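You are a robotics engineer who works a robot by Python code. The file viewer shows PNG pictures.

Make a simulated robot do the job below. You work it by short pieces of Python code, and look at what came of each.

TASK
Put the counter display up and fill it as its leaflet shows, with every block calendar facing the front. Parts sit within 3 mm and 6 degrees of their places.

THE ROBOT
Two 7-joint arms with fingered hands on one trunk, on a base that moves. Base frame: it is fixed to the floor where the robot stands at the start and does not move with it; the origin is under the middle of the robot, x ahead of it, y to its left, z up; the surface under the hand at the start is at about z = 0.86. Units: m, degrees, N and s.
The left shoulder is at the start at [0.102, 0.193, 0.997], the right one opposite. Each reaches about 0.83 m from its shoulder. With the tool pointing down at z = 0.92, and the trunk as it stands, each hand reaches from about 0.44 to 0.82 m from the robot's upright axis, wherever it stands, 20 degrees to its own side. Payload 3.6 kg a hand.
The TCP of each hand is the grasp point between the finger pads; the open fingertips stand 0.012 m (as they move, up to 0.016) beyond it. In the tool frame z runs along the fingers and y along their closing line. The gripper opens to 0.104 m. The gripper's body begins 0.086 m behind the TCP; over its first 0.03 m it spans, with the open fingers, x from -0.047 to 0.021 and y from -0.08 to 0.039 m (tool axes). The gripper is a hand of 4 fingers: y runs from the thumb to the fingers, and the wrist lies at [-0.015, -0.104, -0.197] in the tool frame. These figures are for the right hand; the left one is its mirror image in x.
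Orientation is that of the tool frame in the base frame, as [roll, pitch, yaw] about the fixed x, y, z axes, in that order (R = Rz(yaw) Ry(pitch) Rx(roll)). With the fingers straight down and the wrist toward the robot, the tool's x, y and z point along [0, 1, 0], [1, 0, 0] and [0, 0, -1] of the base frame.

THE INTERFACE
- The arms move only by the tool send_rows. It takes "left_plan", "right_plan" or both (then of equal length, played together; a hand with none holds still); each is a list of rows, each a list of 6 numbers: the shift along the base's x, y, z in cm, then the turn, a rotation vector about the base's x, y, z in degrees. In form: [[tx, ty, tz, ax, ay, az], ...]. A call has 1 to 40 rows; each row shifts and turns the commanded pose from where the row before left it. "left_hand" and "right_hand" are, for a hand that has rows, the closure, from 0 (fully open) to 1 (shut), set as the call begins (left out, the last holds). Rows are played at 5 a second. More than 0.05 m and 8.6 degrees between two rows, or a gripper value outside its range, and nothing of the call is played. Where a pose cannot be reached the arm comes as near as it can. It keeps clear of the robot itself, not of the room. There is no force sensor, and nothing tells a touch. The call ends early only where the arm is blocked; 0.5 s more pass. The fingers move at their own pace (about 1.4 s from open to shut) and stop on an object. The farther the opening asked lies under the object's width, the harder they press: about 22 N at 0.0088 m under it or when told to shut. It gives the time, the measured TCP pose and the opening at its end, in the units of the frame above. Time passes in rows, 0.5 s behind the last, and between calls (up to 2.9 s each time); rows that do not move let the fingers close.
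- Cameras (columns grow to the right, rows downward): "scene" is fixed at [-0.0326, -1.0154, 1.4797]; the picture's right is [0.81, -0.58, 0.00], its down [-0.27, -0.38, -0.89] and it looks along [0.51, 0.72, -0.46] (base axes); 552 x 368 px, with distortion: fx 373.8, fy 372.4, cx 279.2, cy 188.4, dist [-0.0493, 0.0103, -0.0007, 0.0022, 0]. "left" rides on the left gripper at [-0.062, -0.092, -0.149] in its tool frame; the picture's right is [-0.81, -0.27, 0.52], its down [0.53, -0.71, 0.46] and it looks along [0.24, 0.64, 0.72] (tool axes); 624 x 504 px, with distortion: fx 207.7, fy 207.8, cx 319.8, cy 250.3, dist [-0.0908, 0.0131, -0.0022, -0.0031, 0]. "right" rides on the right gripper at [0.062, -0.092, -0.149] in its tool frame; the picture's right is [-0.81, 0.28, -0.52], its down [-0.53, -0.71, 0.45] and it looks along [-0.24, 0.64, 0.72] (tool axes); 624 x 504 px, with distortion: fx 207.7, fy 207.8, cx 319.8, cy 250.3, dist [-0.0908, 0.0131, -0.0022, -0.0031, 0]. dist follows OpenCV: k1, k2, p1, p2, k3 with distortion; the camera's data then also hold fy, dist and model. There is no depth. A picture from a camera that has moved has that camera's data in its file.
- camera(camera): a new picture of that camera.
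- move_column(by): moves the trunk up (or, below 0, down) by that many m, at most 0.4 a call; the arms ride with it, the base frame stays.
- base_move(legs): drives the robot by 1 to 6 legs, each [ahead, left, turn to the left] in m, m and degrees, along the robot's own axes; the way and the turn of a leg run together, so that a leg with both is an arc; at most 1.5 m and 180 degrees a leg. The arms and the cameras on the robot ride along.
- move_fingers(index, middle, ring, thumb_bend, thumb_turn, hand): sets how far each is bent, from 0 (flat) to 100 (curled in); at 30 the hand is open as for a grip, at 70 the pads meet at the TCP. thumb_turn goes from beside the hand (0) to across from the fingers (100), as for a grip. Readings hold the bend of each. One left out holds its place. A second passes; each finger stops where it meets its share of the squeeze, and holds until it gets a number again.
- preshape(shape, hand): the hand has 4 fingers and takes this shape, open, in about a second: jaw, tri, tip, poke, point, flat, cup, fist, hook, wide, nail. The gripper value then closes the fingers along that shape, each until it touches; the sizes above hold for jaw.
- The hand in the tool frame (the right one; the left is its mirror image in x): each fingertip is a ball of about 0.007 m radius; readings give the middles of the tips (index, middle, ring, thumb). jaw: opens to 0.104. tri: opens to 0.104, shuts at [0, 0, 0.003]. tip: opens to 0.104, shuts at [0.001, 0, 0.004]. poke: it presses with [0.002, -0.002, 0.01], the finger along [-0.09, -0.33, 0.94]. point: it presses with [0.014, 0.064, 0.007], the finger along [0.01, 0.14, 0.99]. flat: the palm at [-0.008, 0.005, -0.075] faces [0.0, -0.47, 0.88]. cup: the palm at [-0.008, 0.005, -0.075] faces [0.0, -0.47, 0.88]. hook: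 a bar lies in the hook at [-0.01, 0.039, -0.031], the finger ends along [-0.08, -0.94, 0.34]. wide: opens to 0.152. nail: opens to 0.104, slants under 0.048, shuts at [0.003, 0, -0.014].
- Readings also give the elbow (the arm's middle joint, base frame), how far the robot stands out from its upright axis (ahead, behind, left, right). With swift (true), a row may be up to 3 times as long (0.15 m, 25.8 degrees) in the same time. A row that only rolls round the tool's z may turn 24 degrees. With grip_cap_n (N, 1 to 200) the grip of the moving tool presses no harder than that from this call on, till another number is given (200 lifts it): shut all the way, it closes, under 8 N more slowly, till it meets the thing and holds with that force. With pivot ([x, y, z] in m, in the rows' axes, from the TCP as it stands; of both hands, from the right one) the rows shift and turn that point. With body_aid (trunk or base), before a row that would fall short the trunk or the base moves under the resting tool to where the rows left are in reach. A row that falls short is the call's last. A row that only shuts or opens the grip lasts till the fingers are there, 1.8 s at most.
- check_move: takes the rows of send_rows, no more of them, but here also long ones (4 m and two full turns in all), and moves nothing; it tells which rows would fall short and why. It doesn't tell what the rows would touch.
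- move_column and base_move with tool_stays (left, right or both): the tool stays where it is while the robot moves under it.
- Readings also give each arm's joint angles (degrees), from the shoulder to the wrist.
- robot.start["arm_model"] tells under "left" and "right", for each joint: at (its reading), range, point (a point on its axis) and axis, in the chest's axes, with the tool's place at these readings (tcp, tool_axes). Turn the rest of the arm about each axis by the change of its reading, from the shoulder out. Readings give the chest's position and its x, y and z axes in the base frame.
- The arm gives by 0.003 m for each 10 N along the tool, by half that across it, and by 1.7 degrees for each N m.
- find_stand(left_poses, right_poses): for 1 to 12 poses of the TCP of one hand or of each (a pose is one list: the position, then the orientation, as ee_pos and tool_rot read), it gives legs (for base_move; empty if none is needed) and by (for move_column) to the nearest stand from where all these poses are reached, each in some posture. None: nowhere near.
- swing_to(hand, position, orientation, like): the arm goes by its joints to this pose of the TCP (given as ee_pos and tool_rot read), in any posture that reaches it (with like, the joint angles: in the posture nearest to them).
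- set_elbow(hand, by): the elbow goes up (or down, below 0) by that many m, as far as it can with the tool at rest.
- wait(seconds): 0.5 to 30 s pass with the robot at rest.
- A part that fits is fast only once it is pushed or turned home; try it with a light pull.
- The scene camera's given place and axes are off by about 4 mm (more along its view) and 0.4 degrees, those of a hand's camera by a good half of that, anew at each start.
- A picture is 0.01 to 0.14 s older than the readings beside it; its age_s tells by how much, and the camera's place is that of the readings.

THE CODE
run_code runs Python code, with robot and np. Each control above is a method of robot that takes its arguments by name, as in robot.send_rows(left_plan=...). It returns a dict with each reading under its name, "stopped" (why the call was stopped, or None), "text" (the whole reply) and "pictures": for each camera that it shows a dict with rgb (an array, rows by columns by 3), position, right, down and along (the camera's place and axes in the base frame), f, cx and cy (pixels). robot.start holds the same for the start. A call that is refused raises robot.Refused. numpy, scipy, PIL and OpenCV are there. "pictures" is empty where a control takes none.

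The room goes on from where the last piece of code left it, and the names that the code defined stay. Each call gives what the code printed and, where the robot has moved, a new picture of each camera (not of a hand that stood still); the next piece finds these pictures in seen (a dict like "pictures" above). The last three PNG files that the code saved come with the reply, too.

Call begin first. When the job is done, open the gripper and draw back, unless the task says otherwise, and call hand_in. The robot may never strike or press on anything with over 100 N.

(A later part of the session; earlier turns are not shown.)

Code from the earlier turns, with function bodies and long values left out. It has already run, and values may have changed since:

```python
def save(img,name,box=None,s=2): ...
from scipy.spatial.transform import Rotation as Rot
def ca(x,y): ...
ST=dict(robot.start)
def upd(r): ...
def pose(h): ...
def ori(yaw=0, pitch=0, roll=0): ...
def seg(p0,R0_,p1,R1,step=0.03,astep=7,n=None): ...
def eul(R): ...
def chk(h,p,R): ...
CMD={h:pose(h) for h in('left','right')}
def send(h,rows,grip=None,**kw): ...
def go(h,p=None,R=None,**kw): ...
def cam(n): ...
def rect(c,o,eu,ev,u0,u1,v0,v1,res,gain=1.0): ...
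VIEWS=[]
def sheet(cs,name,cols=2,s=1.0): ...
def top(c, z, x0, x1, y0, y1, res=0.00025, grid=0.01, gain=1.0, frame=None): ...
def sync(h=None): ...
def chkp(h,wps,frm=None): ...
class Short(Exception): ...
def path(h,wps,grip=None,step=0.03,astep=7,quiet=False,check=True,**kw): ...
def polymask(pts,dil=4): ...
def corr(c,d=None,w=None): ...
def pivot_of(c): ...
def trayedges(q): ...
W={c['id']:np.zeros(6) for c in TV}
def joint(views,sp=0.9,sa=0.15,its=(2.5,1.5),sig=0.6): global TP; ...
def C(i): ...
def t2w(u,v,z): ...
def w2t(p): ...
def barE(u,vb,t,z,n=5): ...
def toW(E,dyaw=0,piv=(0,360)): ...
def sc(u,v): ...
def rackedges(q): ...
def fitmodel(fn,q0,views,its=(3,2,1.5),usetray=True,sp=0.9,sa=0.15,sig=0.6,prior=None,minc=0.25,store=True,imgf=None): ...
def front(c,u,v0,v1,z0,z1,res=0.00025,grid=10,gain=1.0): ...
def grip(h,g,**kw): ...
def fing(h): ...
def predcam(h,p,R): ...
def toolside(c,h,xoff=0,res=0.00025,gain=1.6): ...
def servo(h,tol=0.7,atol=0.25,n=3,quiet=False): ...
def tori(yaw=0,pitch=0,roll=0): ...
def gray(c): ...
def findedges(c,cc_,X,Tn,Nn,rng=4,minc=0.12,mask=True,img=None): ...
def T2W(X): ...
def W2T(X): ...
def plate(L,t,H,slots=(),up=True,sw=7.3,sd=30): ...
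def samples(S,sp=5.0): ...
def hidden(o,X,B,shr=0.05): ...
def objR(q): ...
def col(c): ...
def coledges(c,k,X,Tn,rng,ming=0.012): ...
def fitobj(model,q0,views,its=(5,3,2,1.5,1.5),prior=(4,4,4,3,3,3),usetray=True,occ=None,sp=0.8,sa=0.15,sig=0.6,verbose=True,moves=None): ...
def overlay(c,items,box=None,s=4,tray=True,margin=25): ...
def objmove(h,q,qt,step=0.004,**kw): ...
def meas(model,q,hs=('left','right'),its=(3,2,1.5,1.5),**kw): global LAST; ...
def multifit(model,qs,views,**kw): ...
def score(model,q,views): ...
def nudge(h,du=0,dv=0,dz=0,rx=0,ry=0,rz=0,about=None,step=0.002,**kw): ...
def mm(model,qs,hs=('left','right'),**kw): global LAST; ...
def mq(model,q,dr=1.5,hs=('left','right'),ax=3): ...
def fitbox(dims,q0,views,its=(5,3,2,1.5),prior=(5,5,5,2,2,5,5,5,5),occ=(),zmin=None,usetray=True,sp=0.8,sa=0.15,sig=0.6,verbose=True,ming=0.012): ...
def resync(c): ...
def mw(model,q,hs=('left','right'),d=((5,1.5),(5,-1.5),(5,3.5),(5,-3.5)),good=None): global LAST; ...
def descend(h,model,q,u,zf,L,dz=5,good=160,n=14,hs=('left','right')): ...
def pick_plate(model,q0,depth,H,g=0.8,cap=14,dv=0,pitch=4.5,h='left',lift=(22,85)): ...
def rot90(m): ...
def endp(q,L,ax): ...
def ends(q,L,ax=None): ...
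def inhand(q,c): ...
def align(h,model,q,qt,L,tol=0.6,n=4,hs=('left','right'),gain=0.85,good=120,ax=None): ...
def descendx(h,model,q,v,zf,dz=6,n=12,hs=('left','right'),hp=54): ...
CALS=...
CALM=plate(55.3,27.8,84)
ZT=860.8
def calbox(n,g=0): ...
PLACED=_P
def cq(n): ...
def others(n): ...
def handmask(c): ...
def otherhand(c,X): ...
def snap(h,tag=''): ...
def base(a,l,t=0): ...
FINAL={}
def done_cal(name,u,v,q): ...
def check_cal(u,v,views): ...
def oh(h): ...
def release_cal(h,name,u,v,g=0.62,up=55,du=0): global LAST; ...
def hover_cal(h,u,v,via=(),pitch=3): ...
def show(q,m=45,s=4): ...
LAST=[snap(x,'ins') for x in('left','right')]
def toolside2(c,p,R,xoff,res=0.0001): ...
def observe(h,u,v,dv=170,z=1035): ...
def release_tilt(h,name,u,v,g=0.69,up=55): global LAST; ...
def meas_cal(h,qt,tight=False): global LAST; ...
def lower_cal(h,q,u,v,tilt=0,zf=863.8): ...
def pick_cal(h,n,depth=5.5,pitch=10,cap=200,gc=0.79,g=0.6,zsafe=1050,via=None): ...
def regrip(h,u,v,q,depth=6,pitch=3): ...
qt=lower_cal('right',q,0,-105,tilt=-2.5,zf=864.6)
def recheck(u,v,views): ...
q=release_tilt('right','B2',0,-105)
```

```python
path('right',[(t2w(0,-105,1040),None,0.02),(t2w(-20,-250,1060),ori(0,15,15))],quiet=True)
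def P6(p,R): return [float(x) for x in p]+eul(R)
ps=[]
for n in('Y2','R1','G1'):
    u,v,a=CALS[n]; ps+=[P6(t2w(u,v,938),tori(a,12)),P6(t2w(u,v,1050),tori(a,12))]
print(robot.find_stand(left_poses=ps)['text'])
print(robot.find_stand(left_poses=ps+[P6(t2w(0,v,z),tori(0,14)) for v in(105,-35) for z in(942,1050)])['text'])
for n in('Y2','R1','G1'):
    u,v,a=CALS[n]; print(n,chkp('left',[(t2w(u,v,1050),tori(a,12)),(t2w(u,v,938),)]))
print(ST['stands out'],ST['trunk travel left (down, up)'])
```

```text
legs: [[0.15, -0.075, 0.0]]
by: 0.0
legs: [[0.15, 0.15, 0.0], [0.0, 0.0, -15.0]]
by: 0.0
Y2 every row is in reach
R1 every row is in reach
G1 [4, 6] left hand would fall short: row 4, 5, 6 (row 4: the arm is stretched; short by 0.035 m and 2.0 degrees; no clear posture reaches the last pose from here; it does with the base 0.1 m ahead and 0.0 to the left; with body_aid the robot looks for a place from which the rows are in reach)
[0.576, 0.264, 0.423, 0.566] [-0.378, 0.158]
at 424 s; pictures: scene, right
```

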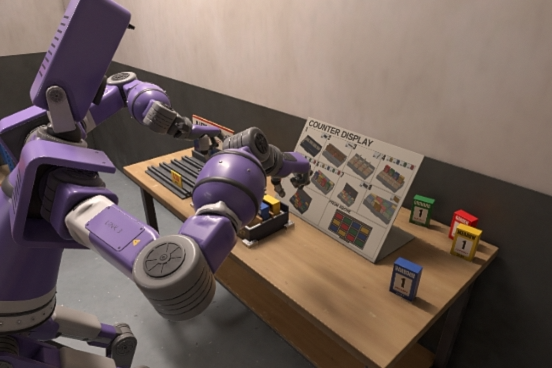

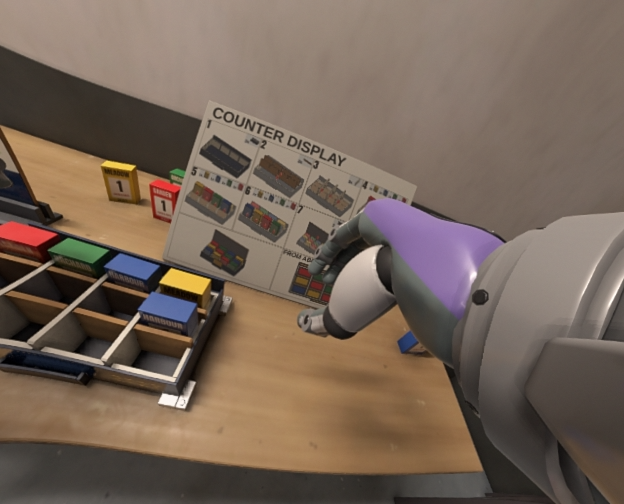

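```python
go('left',t2w(60,54,1045),tori(0,12),quiet=True)
pick_cal('left','R1',pitch=12,cap=10,gc=1.0,depth=6.5)
go('left',t2w(60,50,1050),quiet=True)
observe('right',0,35,dv=175)
q=hover_cal('left',0,35,pitch=12); show(q)
```

```text
best [261.93  54.86 860.75   0.03  -0.01  -1.19] score 59.51
left tri w 0.0227 [62.0, 63.0, 99.0, 59.0, 100.0] [[-0.0086, 0.0159, 0.0039], [0.0082, 0.0168, 0.004], [0.0245, -0.0071, -0.0604], [0.0001, -0.0219, 0.0031]]
left tri w 0.022 [63.0, 63.0, 100.0, 59.0, 100.0] [[-0.0086, 0.0159, 0.0039], [0.0093, 0.0155, 0.0037], [0.0246, -0.004, -0.066], [0.0001, -0.0219, 0.0031]]
best [  3.26  35.95 961.03   0.64  -3.    -1.28] score 110.55
  in hand [ -0.  -11.5  76.8] yaw,rx,ry [-1.14  1.01  9.2 ]
at 439 s; pictures: scene, right, left, a.png
```

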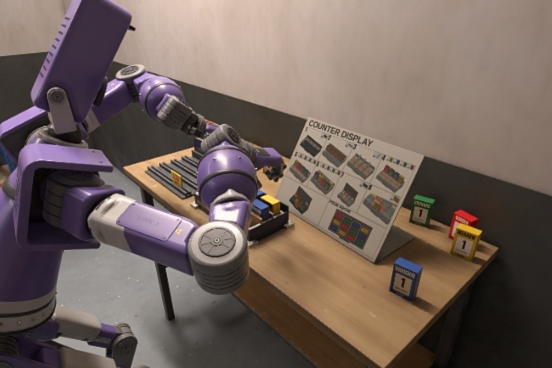

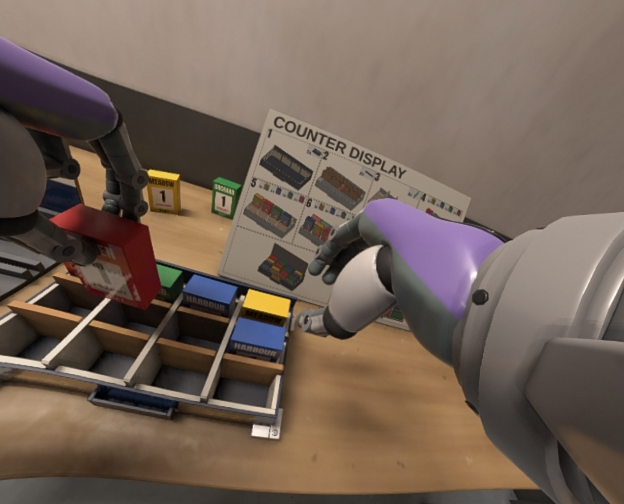

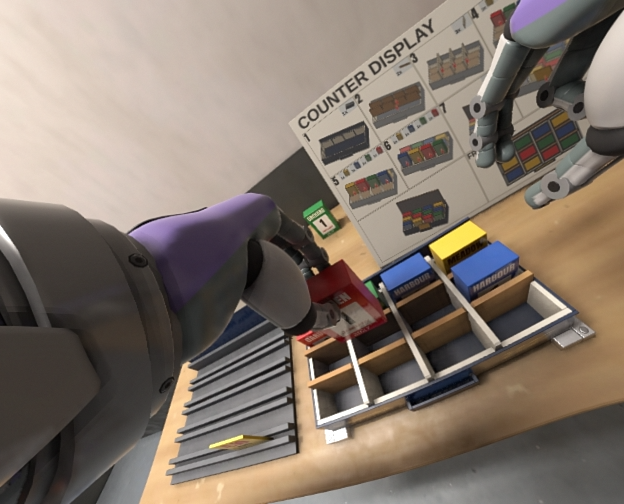

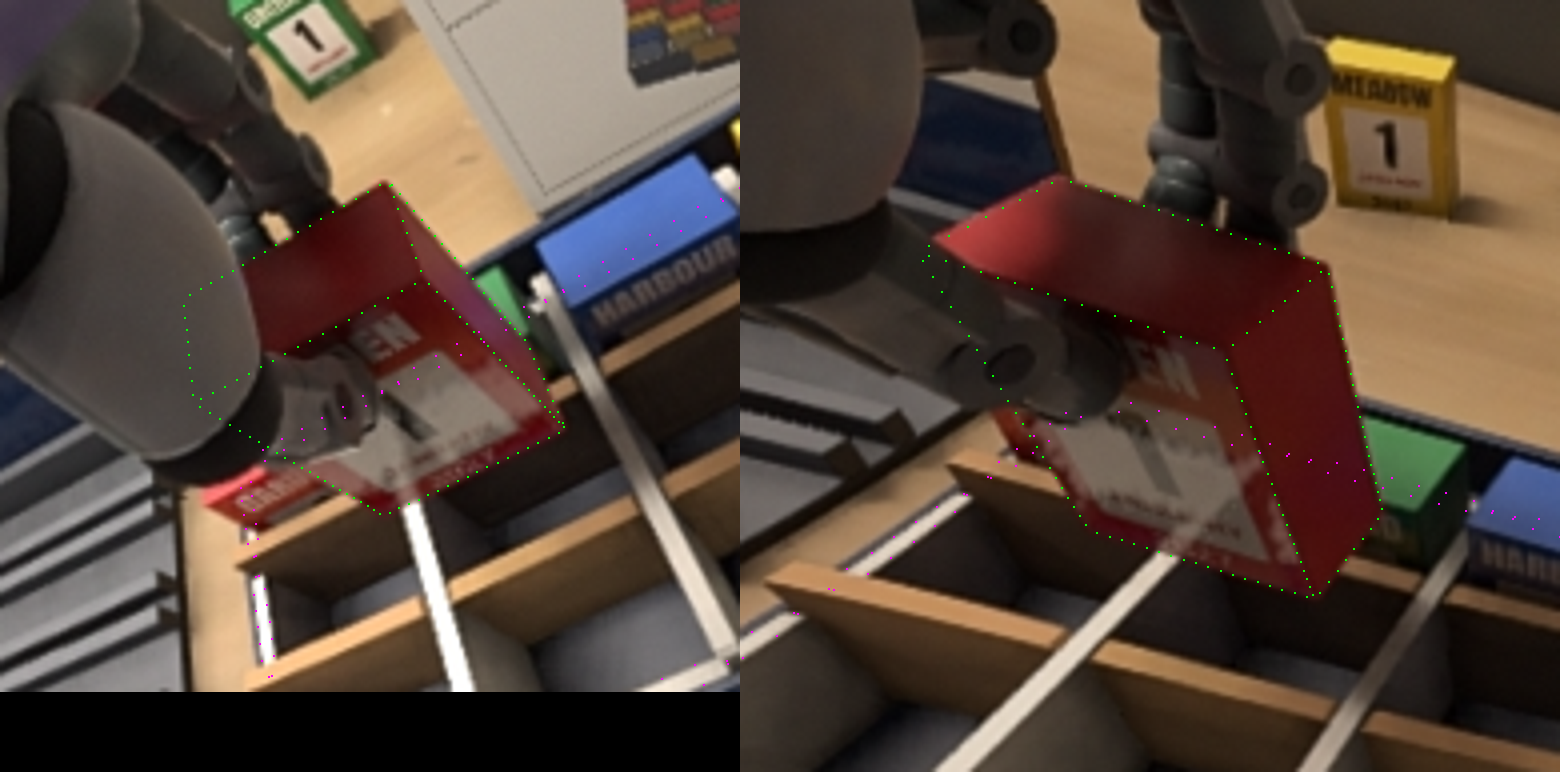

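```python
def finish_cal(h,name,q,u,v,tilt=-2.5,bias=-0.5):
    qt=lower_cal(h,q,u+bias,v,tilt=tilt,zf=864.6)
    q=meas_cal(h,qt,True)
    if q[2]>865.6:
        if q[2]>868.5: raise Short('held up')
        nudge(h,dz=max(-2,864.8-q[2]))
    q=release_tilt(h,name,u,v); show(q)
    if (u+42,v) in FINAL: recheck(u+42,v,LAST)
    return q
q=finish_cal('left','R1',q,0,35,tilt=-2.7)
```

```text
best [ -1.42  34.19 928.51   0.21  -0.4    0.29] score 112.87
  in hand [ -0.4 -11.9  75.3] yaw,rx,ry [-0.99  0.9   8.88]
best [  0.42  36.39 903.66   1.16  -1.48  -1.2 ] score 62.1
  in hand [  0.5 -10.6  75.4] yaw,rx,ry [-2.14  1.66  8.37]
best [ -0.52  35.43 881.96  -0.5   -2.96   1.72] score 55.13
  in hand [ -0.  -11.1  75.5] yaw,rx,ry [-0.53  1.36  8.25]
best [ -0.19  34.54 867.44  -0.17  -2.74   1.22] score 45.7
  in hand [  0.4 -10.9  77.5] yaw,rx,ry [0.24 1.4  8.72]
left at [ 0.4375 -0.093   0.9435] [168.1, 1.5, 97.2] err mm [-1.1  0.4  4. ] deg [ 0.1 -1.   0.2] w 0.0216 j [ 128   25 -105  122   43  -90  110]
left at [ 0.4357 -0.0939  0.9442] [168.0, 1.5, 97.1] err mm [-1.4 -0.3  4.7] deg [ 0.1 -1.1  0.1] w 0.0305 j [ 128   25 -105  123   43  -90  111]
left tri w 0.0305 [58.0, 57.0, 100.0, 57.0, 100.0] [[-0.0089, 0.0214, 0.0047], [0.0099, 0.0225, 0.0034], [0.0246, -0.004, -0.066], [0.0003, -0.0268, 0.0037]]
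best [  2.21  38.31 864.32   0.     0.     1.15] score 66.72
CELL 0 35 off [2.2 3.3 0.  0.  0.  1.1]
best [ 43.02  34.81 864.3   -0.    -0.     0.59] score 70.26
CELL 42 35 off [ 1.  -0.2  0.  -0.  -0.   0.6]
at 449 s; pictures: scene, left, a.png
```

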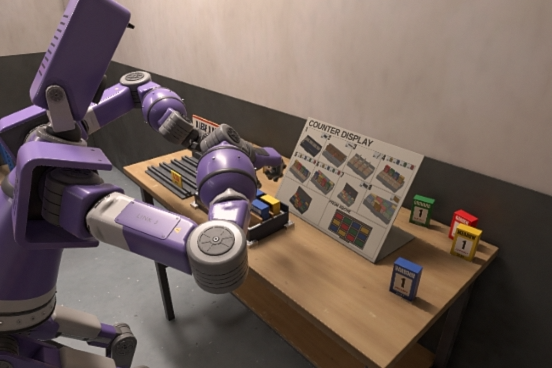

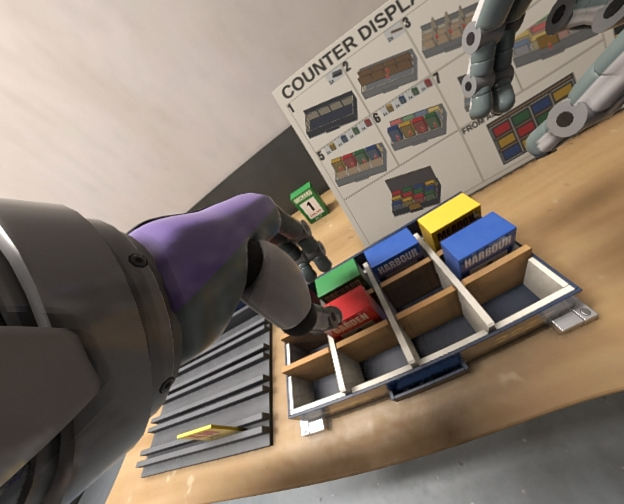

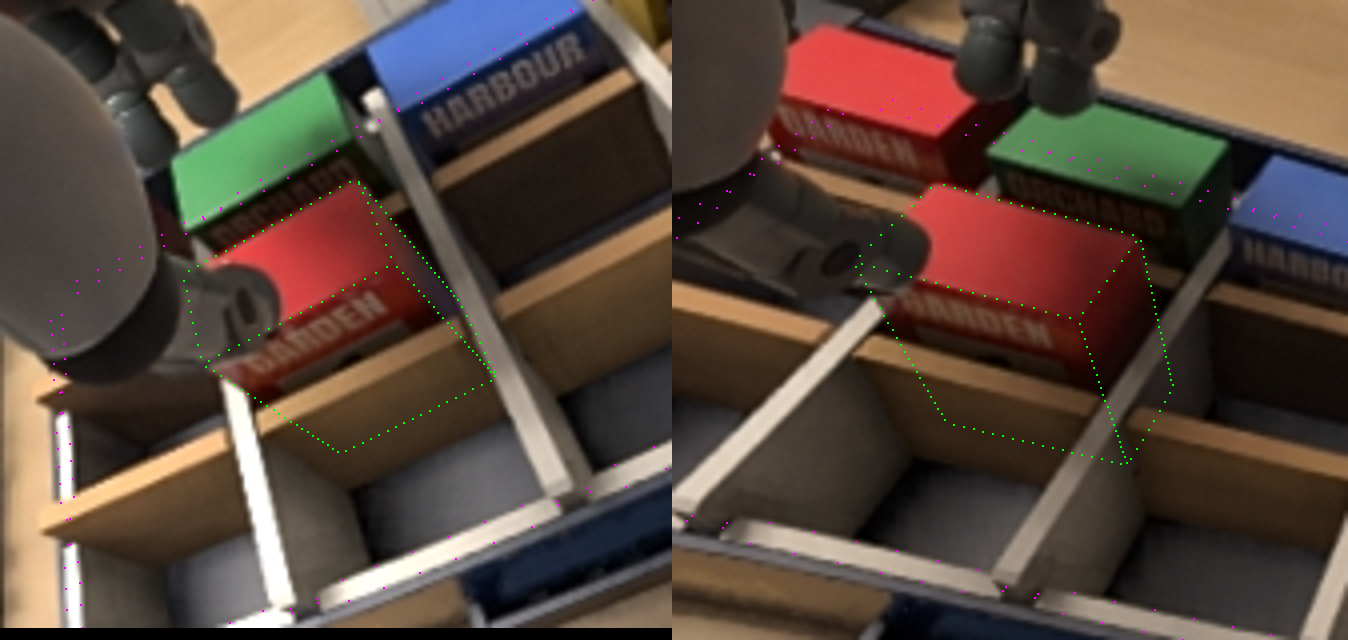

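```python
a,b=VIEWS[-4],VIEWS[-3]
print(a['hand'],b['hand'],w2t(a['tcp']),w2t(a['cmd'][0]))
save(a['rgb'],'a.png',(260,220,400,360),8); save(b['rgb'],'b.png',(60,230,220,380),7)
```

```text
left right [ -3.2145  35.5888 943.8   ] [ -2.2562  35.0429 941.5108]
at 449 s; pictures: a.png, b.png
```

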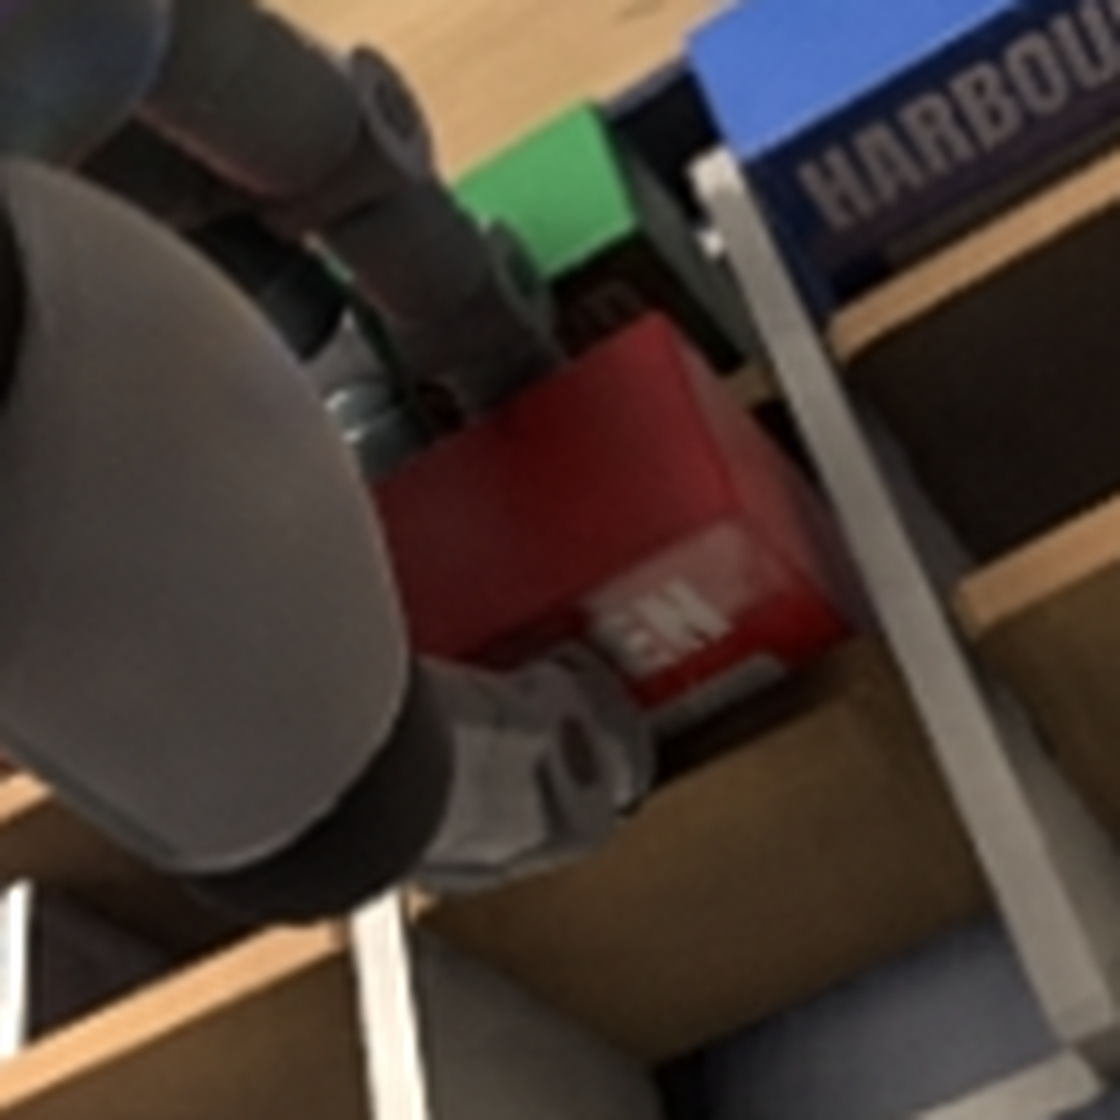

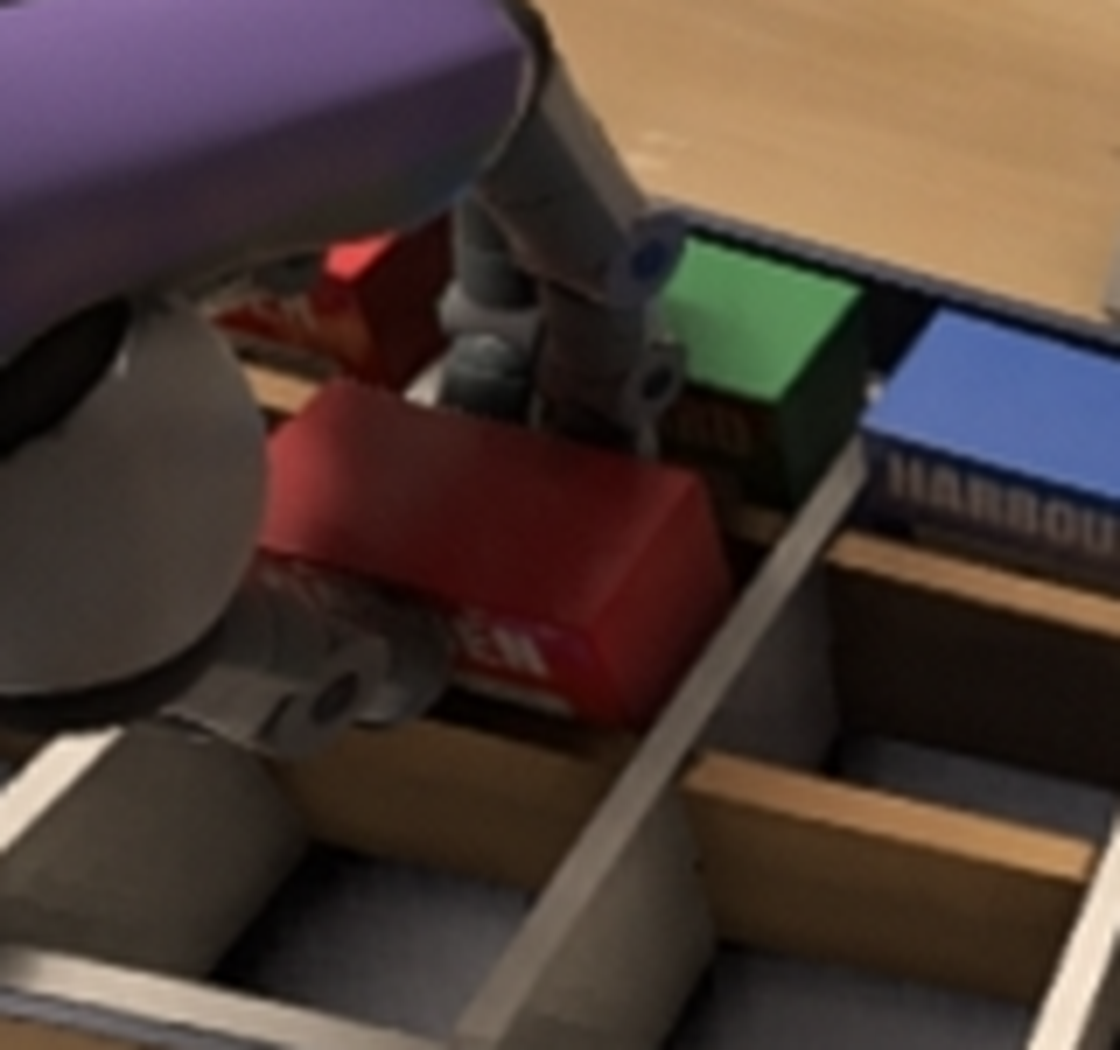

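```python
def pop_placed(u,v):
    n,q0=FINAL[(u,v)]; i=[j for j,b in enumerate(PLACED) if abs((b[0][0]+b[1][0])/2-q0[0])<1e-6 and abs((b[0][1]+b[1][1])/2-q0[1])<1e-6 and b[1][2]>940][0]
    PLACED.pop(i); return n,q0
observe('right',0,35,dv=200)
q=FINAL[(0,35)][1]
path('left',[(t2w(q[0],q[1],1010),None,0.02),(t2w(q[0],q[1],1000),tori(-90+q[5],2)),(t2w(q[0],q[1],975),None,0.01)],grip=0.33); fing('left')
LAST=[snap(x,'chk') for x in('left','right')]; q=recheck(0,35,LAST); resync(LAST[0]); print(w2t(CMD['left'][0])); show(q)
```

```text
left at [ 0.444  -0.0908  0.9749] [177.6, 0.0, 7.9] err mm [ 1.3 -1.1 -0.1] deg [-0.4 -0.1  0.1] w 0.0699 j [124  38 -92  97 112 -54 -30]
left tri w 0.0699 [44.0, 43.0, 95.0, 43.0, 99.0] [[-0.0089, 0.0409, 0.0041], [0.0089, 0.0417, 0.0048], [0.0251, -0.0069, -0.0558], [0.0001, -0.0434, 0.0017]]
best [  0.42  38.58 864.46   0.    -0.     2.76] score 53.67
CELL 0 35 off [ 0.4  3.6  0.2  0.  -0.   2.8]
[  3.0491  37.0074 974.9271]
at 453 s; pictures: scene, right, left, a.png
```

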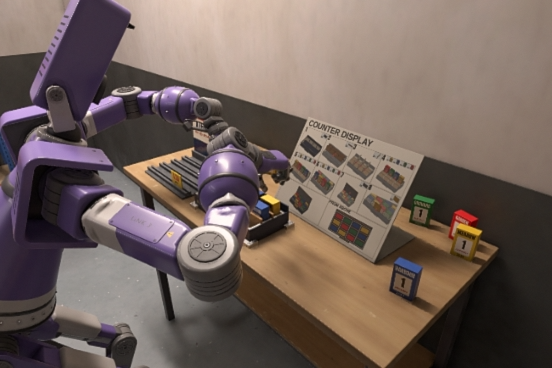

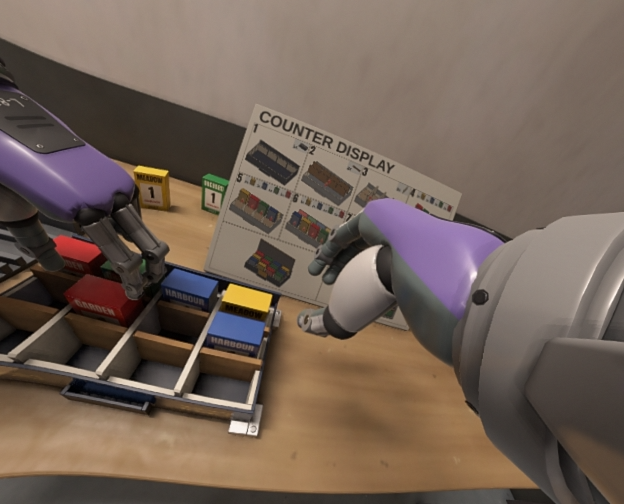

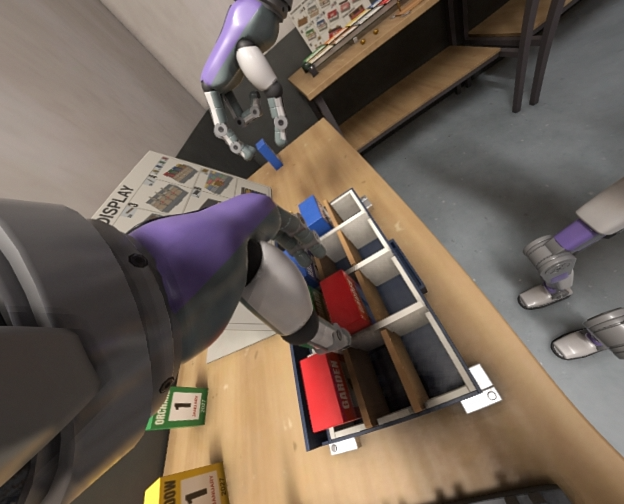

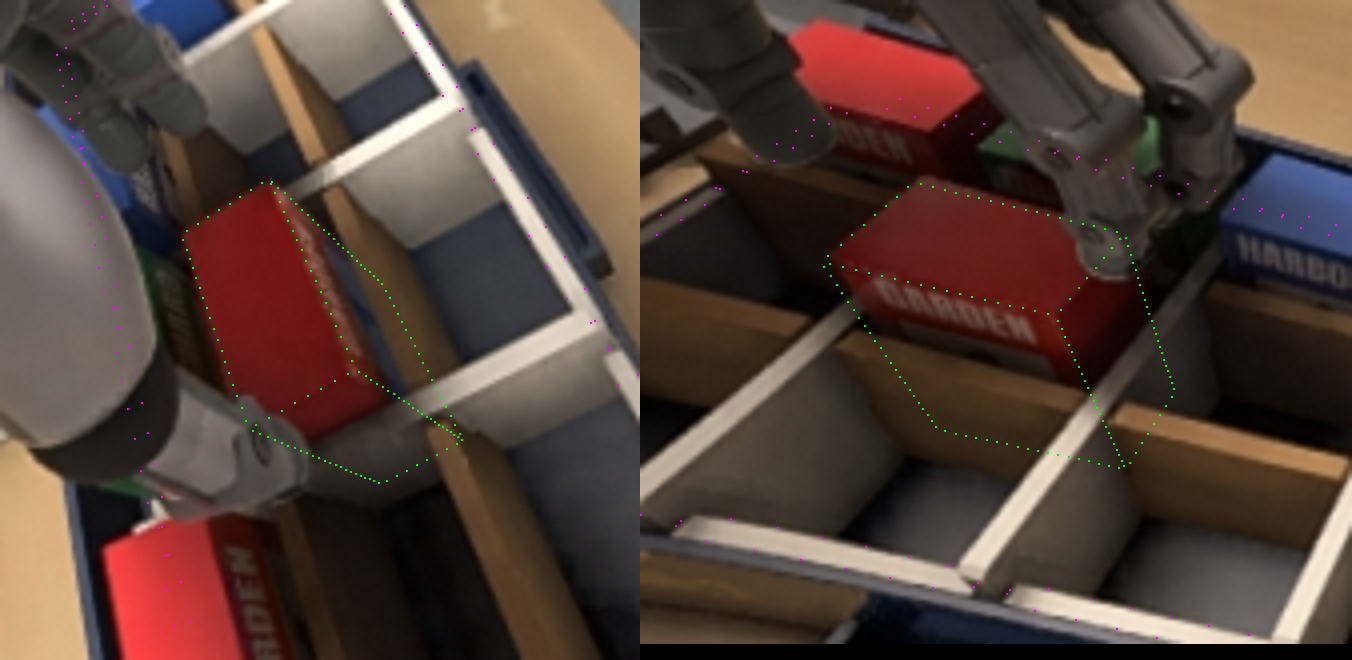

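```python
n,q0=pop_placed(0,35); q0=np.array([1.0,38.5,864.6,0,0,2.0])
path('left',[(t2w(1.0,37.6,962),tori(-88,2),0.006),(t2w(1.0,37.6,943.5),None,0.004)],quiet=True)
grip('left',1.0,grip_cap_n=9); fing('left')
nudge('left',dz=4,step=0.002); q1=meas_cal('left',q0+[0,0,3.5,0,0,0],True); show(q1)
```

```text
left tri w 0.0507 [52.0, 51.0, 98.0, 49.0, 100.0] [[-0.0094, 0.031, 0.0041], [0.0092, 0.0306, 0.0043], [0.0254, -0.0072, -0.0601], [-0.0001, -0.0352, 0.0029]]
best [  1.21  38.52 864.54  -0.01  -0.35   1.45] score 25.44
  in hand [ 0.  -0.7 83.3] yaw,rx,ry [89.62  0.36  1.62]
at 458 s; pictures: scene, left, a.png
```

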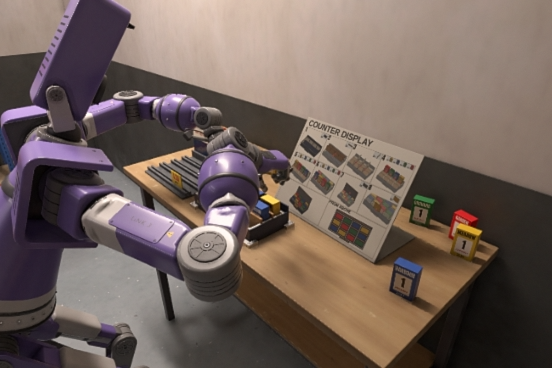

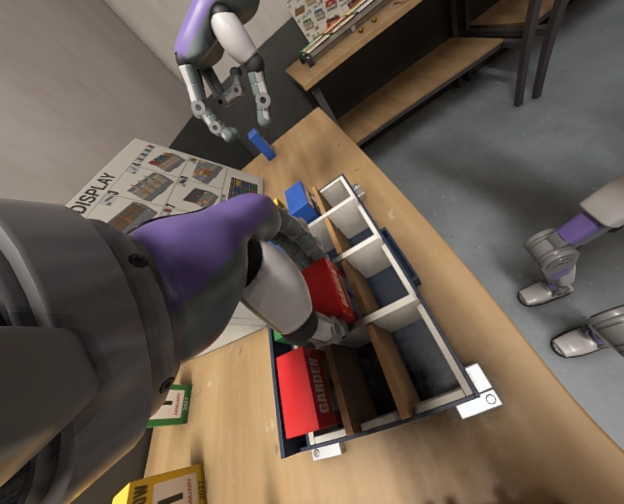

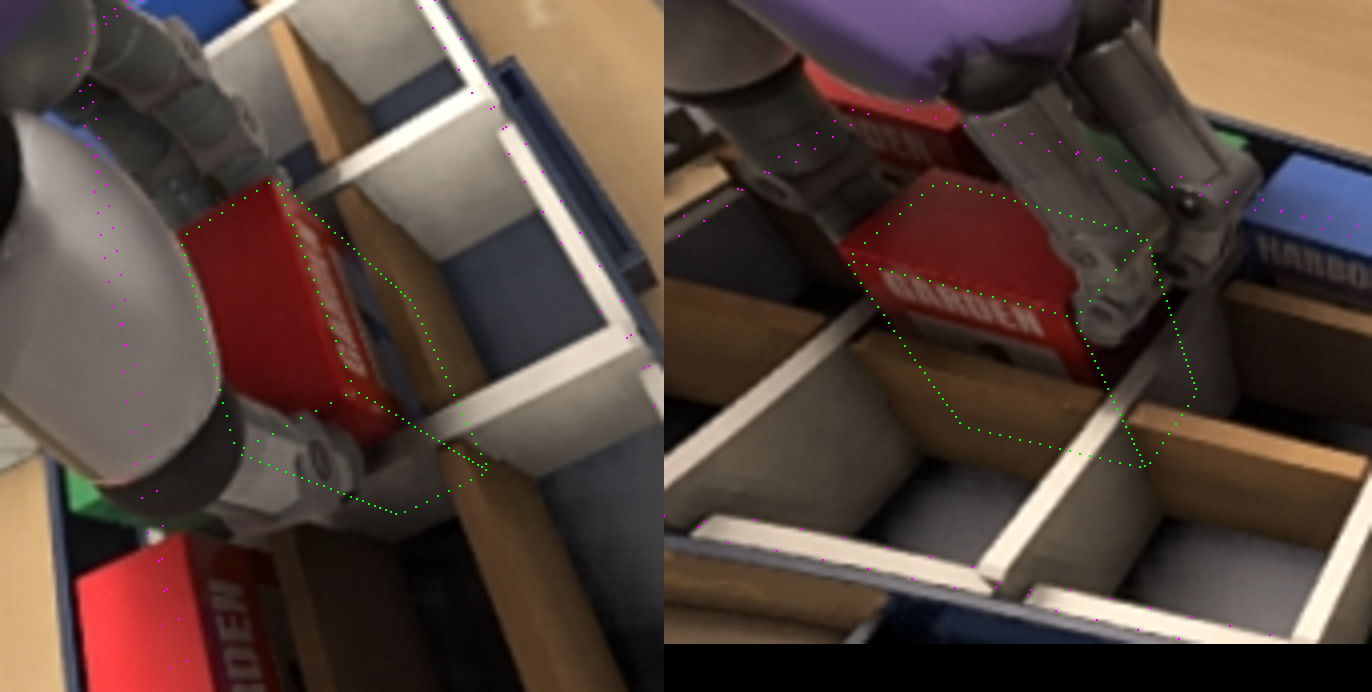

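```python
nudge('left',dv=-3.8,du=-0.8,rz=-1.5,step=0.001); nudge('left',dz=-4.7,step=0.0015)
grip('left',0.35); nudge('left',dz=55,step=0.008)
L1=[snap(x,'chk') for x in('left','right')]
go('left',t2w(10,80,1020),tori(0,5),grip=0.6,quiet=True)
LAST=[snap(x,'chk') for x in('left','right')]
q=check_cal(0,35,L1+LAST[:1]); done_cal('R1',0,35,q); show(q); resync(LAST[0])
for (u,v) in((42,35),(42,-35),(42,-105),(0,-105)): recheck(u,v,LAST)
```

```text
best [  1.24  35.88 864.56   0.     0.    -2.38] score 113.2
CELL 0 35 off [ 1.2  0.9  0.3  0.   0.  -2.4]
best [ 43.14  35.37 864.34   0.    -0.     0.45] score 81.32
CELL 42 35 off [ 1.1  0.4  0.   0.  -0.   0.4]
best [ 42.56 -34.2  864.36  -0.    -0.    -1.05] score 97.18
CELL 42 -35 off [ 0.6  0.8  0.1 -0.  -0.  -1.1]
best [  43.39 -104.64  864.37   -0.     -0.     -0.16] score 89.84
CELL 42 -105 off [ 1.4  0.4  0.1 -0.  -0.  -0.2]
best [   0.8  -105.29  864.41   -0.01    0.     -0.03] score 91.1
CELL 0 -105 off [ 0.8 -0.3  0.1 -0.   0.  -0. ]
at 466 s; pictures: scene, left, a.png
```

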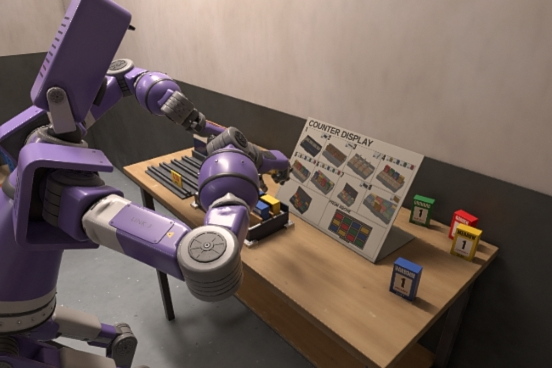

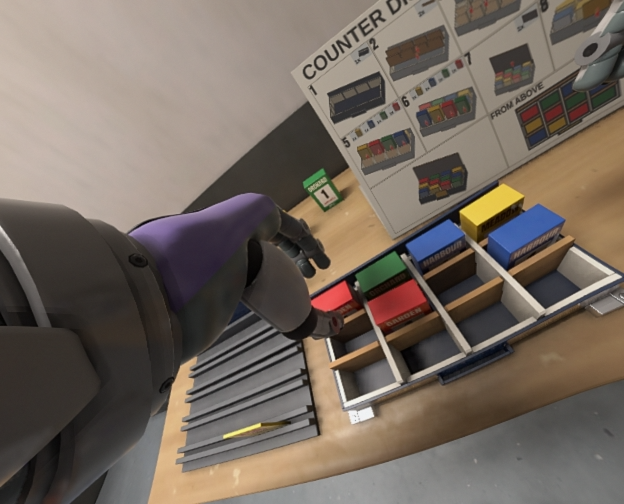

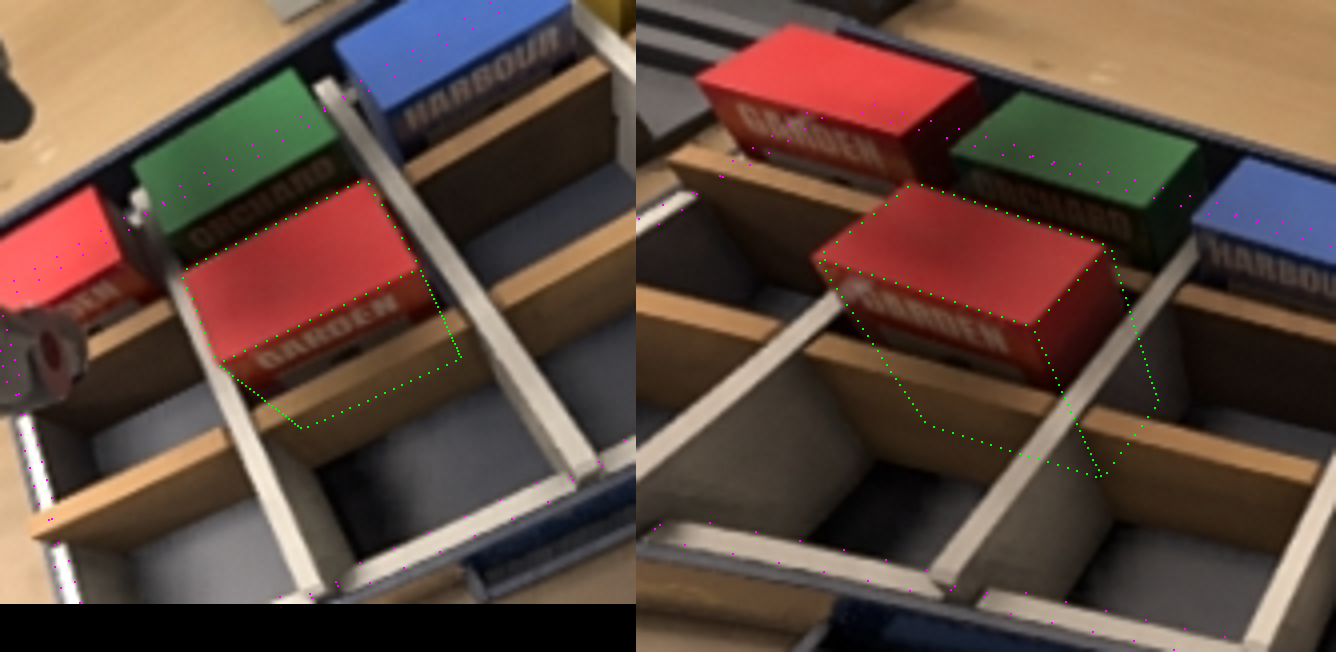

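```python
def check_cal(u,v,views,z=865.0):
    best=multifit(CALM,[np.array([u+a,v+b,z,0,0,c_]) for a,b,c_ in((0,0,0),(3,0,0),(-3,0,0),(0,3,0),(0,-3,0),(0,0,5),(0,0,-5))],views,its=(3,2,1.5),prior=(4,4,0.2,0.05,0.05,5))
    print('CELL',u,v,'off',np.round(best-[u,v,z,0,0,0],1)); return best
def pick_cal(h,n,depth=4.5,pitch=12,cap=10,g=0.6,zsafe=1050,via=None,rng=(2.2,4.8)):
    u,v,a=CALS[n]; top_=ZT+84
    grip(h,g)
    path(h,(via or [])+[(t2w(u,v,zsafe-30),tori(a,pitch)),(t2w(u,v,top_+32),None,0.015)],quiet=True)
    c=snap(h,'pre'); q=multifit(CALM,[cq(n)+d for d in(np.zeros(6),[3,0,0,0,0,0],[-3,0,0,0,0,0])],[c],its=(4,3,2,1.5),prior=(3,3,0.3,0.1,0.1,3),usetray=False,occ=others(n)); resync(c)
    if np.abs(q[:2]-[u,v]).max()>6 or score(CALM,q,[c])<35: raise Short('calendar not where expected')
    u,v,a=q[0],q[1],q[5]; off=Rot.from_euler('z',a,degrees=True).apply([0.8,0,0]); U,V=u+off[0],v+off[1]
    path(h,[(t2w(U,V,top_+18),tori(a,pitch),0.008),(t2w(U,V,top_-depth),None,0.006)],quiet=True)
    for k in range(3):
        grip(h,1.0,grip_cap_n=cap)
        if not 0.019<ST[h+'_gripper_width']<0.032: raise Short('bad grip')
        nudge(h,dz=7,step=0.003)
        c=snap(h,'held'); q1=multifit(CALM,[np.array([u,v,ZT+z,0,r,a]) for z in(4,7) for r in(0,-2.5)],[c],its=(4,3,2,1.5),prior=(2,2,3,1.5,2,3),usetray=False,occ=others(n))
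        ih=inhand(q1,c); d=84-np.hypot(ih[1],ih[2]); print('  grip depth',round(d,1),'w',ST[h+'_gripper_width'])
        if rng[0]<=d<=rng[1] or k==2: break
        nudge(h,dz=-7-min(0,0),step=0.003); grip(h,g); nudge(h,dz=d-3.6,step=0.002)
    path(h,[(t2w(U,V,zsafe),None,0.015)],quiet=True); fing(h)
    del CALS[n]
pick_cal('left','Y2',via=[(t2w(120,110,1040),tori(10,12))])
path('left',[(t2w(150,115,1050),tori(5,12)),(t2w(20,105,1050),tori(0,12))],quiet=True)
observe('right',0,105,dv=175)
q=hover_cal('left',0,105,pitch=12); show(q)
```

```text
best [281.65 170.44 860.89  -0.03   0.02  17.33] score 60.73
best [282.56 171.96 866.56   0.24  -1.49  18.98] score 66.44
  in hand [  2.4 -12.9  81.8] yaw,rx,ry [ 1.72  0.47 10.53]
  grip depth 1.2 w 0.0238
best [284.95 169.58 866.74  -0.33  -1.75  18.29] score 63.9
  in hand [  1.2 -11.5  79.1] yaw,rx,ry [ 1.18 -0.24 10.36]
  grip depth 4.1 w 0.0248
left tri w 0.0248 [61.0, 61.0, 100.0, 60.0, 100.0] [[-0.0081, 0.0186, 0.0047], [0.0086, 0.0175, 0.0047], [0.0249, -0.0041, -0.0666], [0.0, -0.0201, 0.0027]]
best [  4.35 105.96 960.39   0.68  -3.56   1.01] score 109.01
  in hand [ 2.4 -9.4 78.5] yaw,rx,ry [1.01 0.98 8.35]
at 486 s; pictures: scene, right, left, a.png
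```

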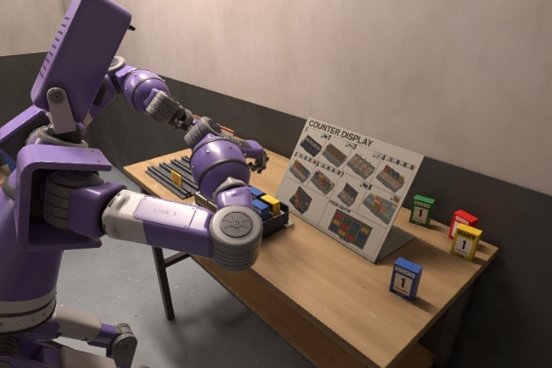

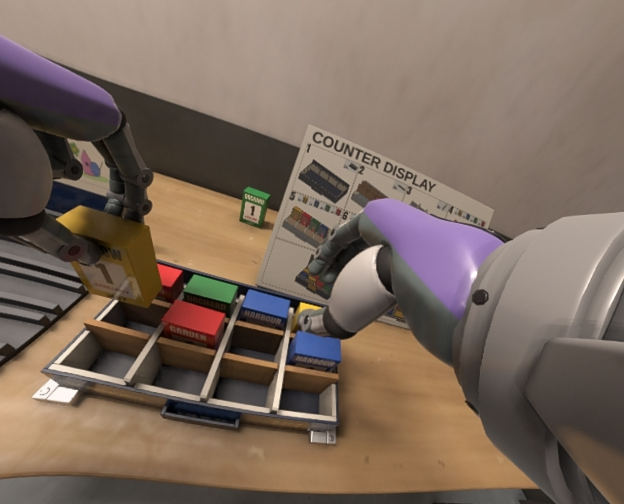

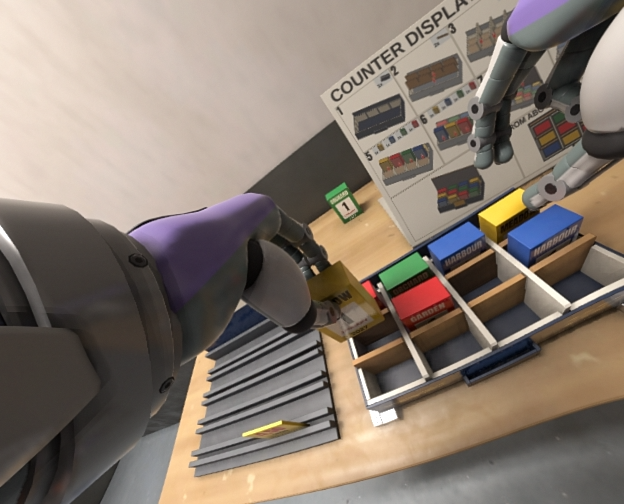

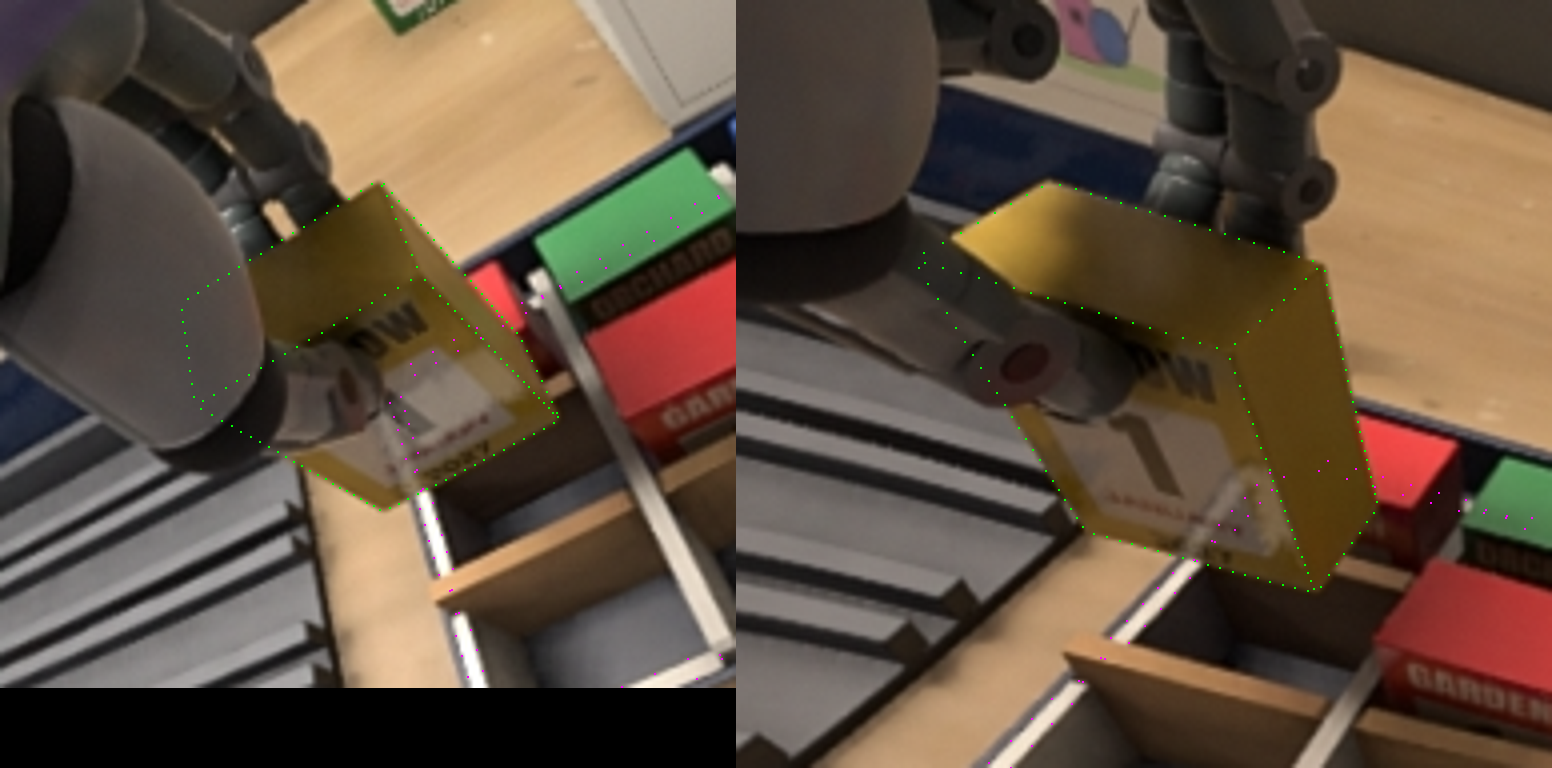

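```python
qt=lower_cal('left',q,-0.3,105,tilt=-2.6,zf=865.0)
q=meas_cal('left',qt,True); c=LAST[0]; print('tcp',w2t(c['tcp']+W[c['id']][:3]*1e-3),'cmd',w2t(CMD['left'][0]),'prev',w2t(VIEWS[-4]['tcp']+W[VIEWS[-4]['id']][:3]*1e-3),w2t(VIEWS[-4]['cmd'][0])); show(q,m=30,s=5)
```

```text
best [  0.04 104.65 929.87   0.07  -0.76   0.69] score 109.96
  in hand [ 2.3 -9.1 78.3] yaw,rx,ry [1.57 1.03 7.56]
best [  0.97 105.67 903.02   0.51  -1.16  -2.32] score 69.33
  in hand [ 3.2 -8.9 77.9] yaw,rx,ry [-0.46  1.44  7.77]
best [ -0.68 104.43 883.56   0.07  -2.8    1.23] score 51.14
  in hand [ 3.2 -8.2 77. ] yaw,rx,ry [0.72 1.96 7.6 ]
left at [ 0.4275 -0.0254  0.9445] [169.2, 1.6, 96.1] err mm [-1.8 -2.4  4.3] deg [-0.2 -0.6  0.1] w 0.0229 j [ 137   38 -114  131   44  -81  109]
best [ -0.63 105.69 865.94  -0.38  -2.56   3.84] score 27.64
  in hand [ 0.3 -9.8 79.1] yaw,rx,ry [4.31 1.45 8.3 ]
tcp [ -5.3043 104.8399 944.6385] cmd [ -3.4114 106.0858 940.221 ] prev [ -4.5845 103.6338 960.885 ] [ -4.0856 105.3837 958.7709]
at 492 s; pictures: scene, left, a.png
```

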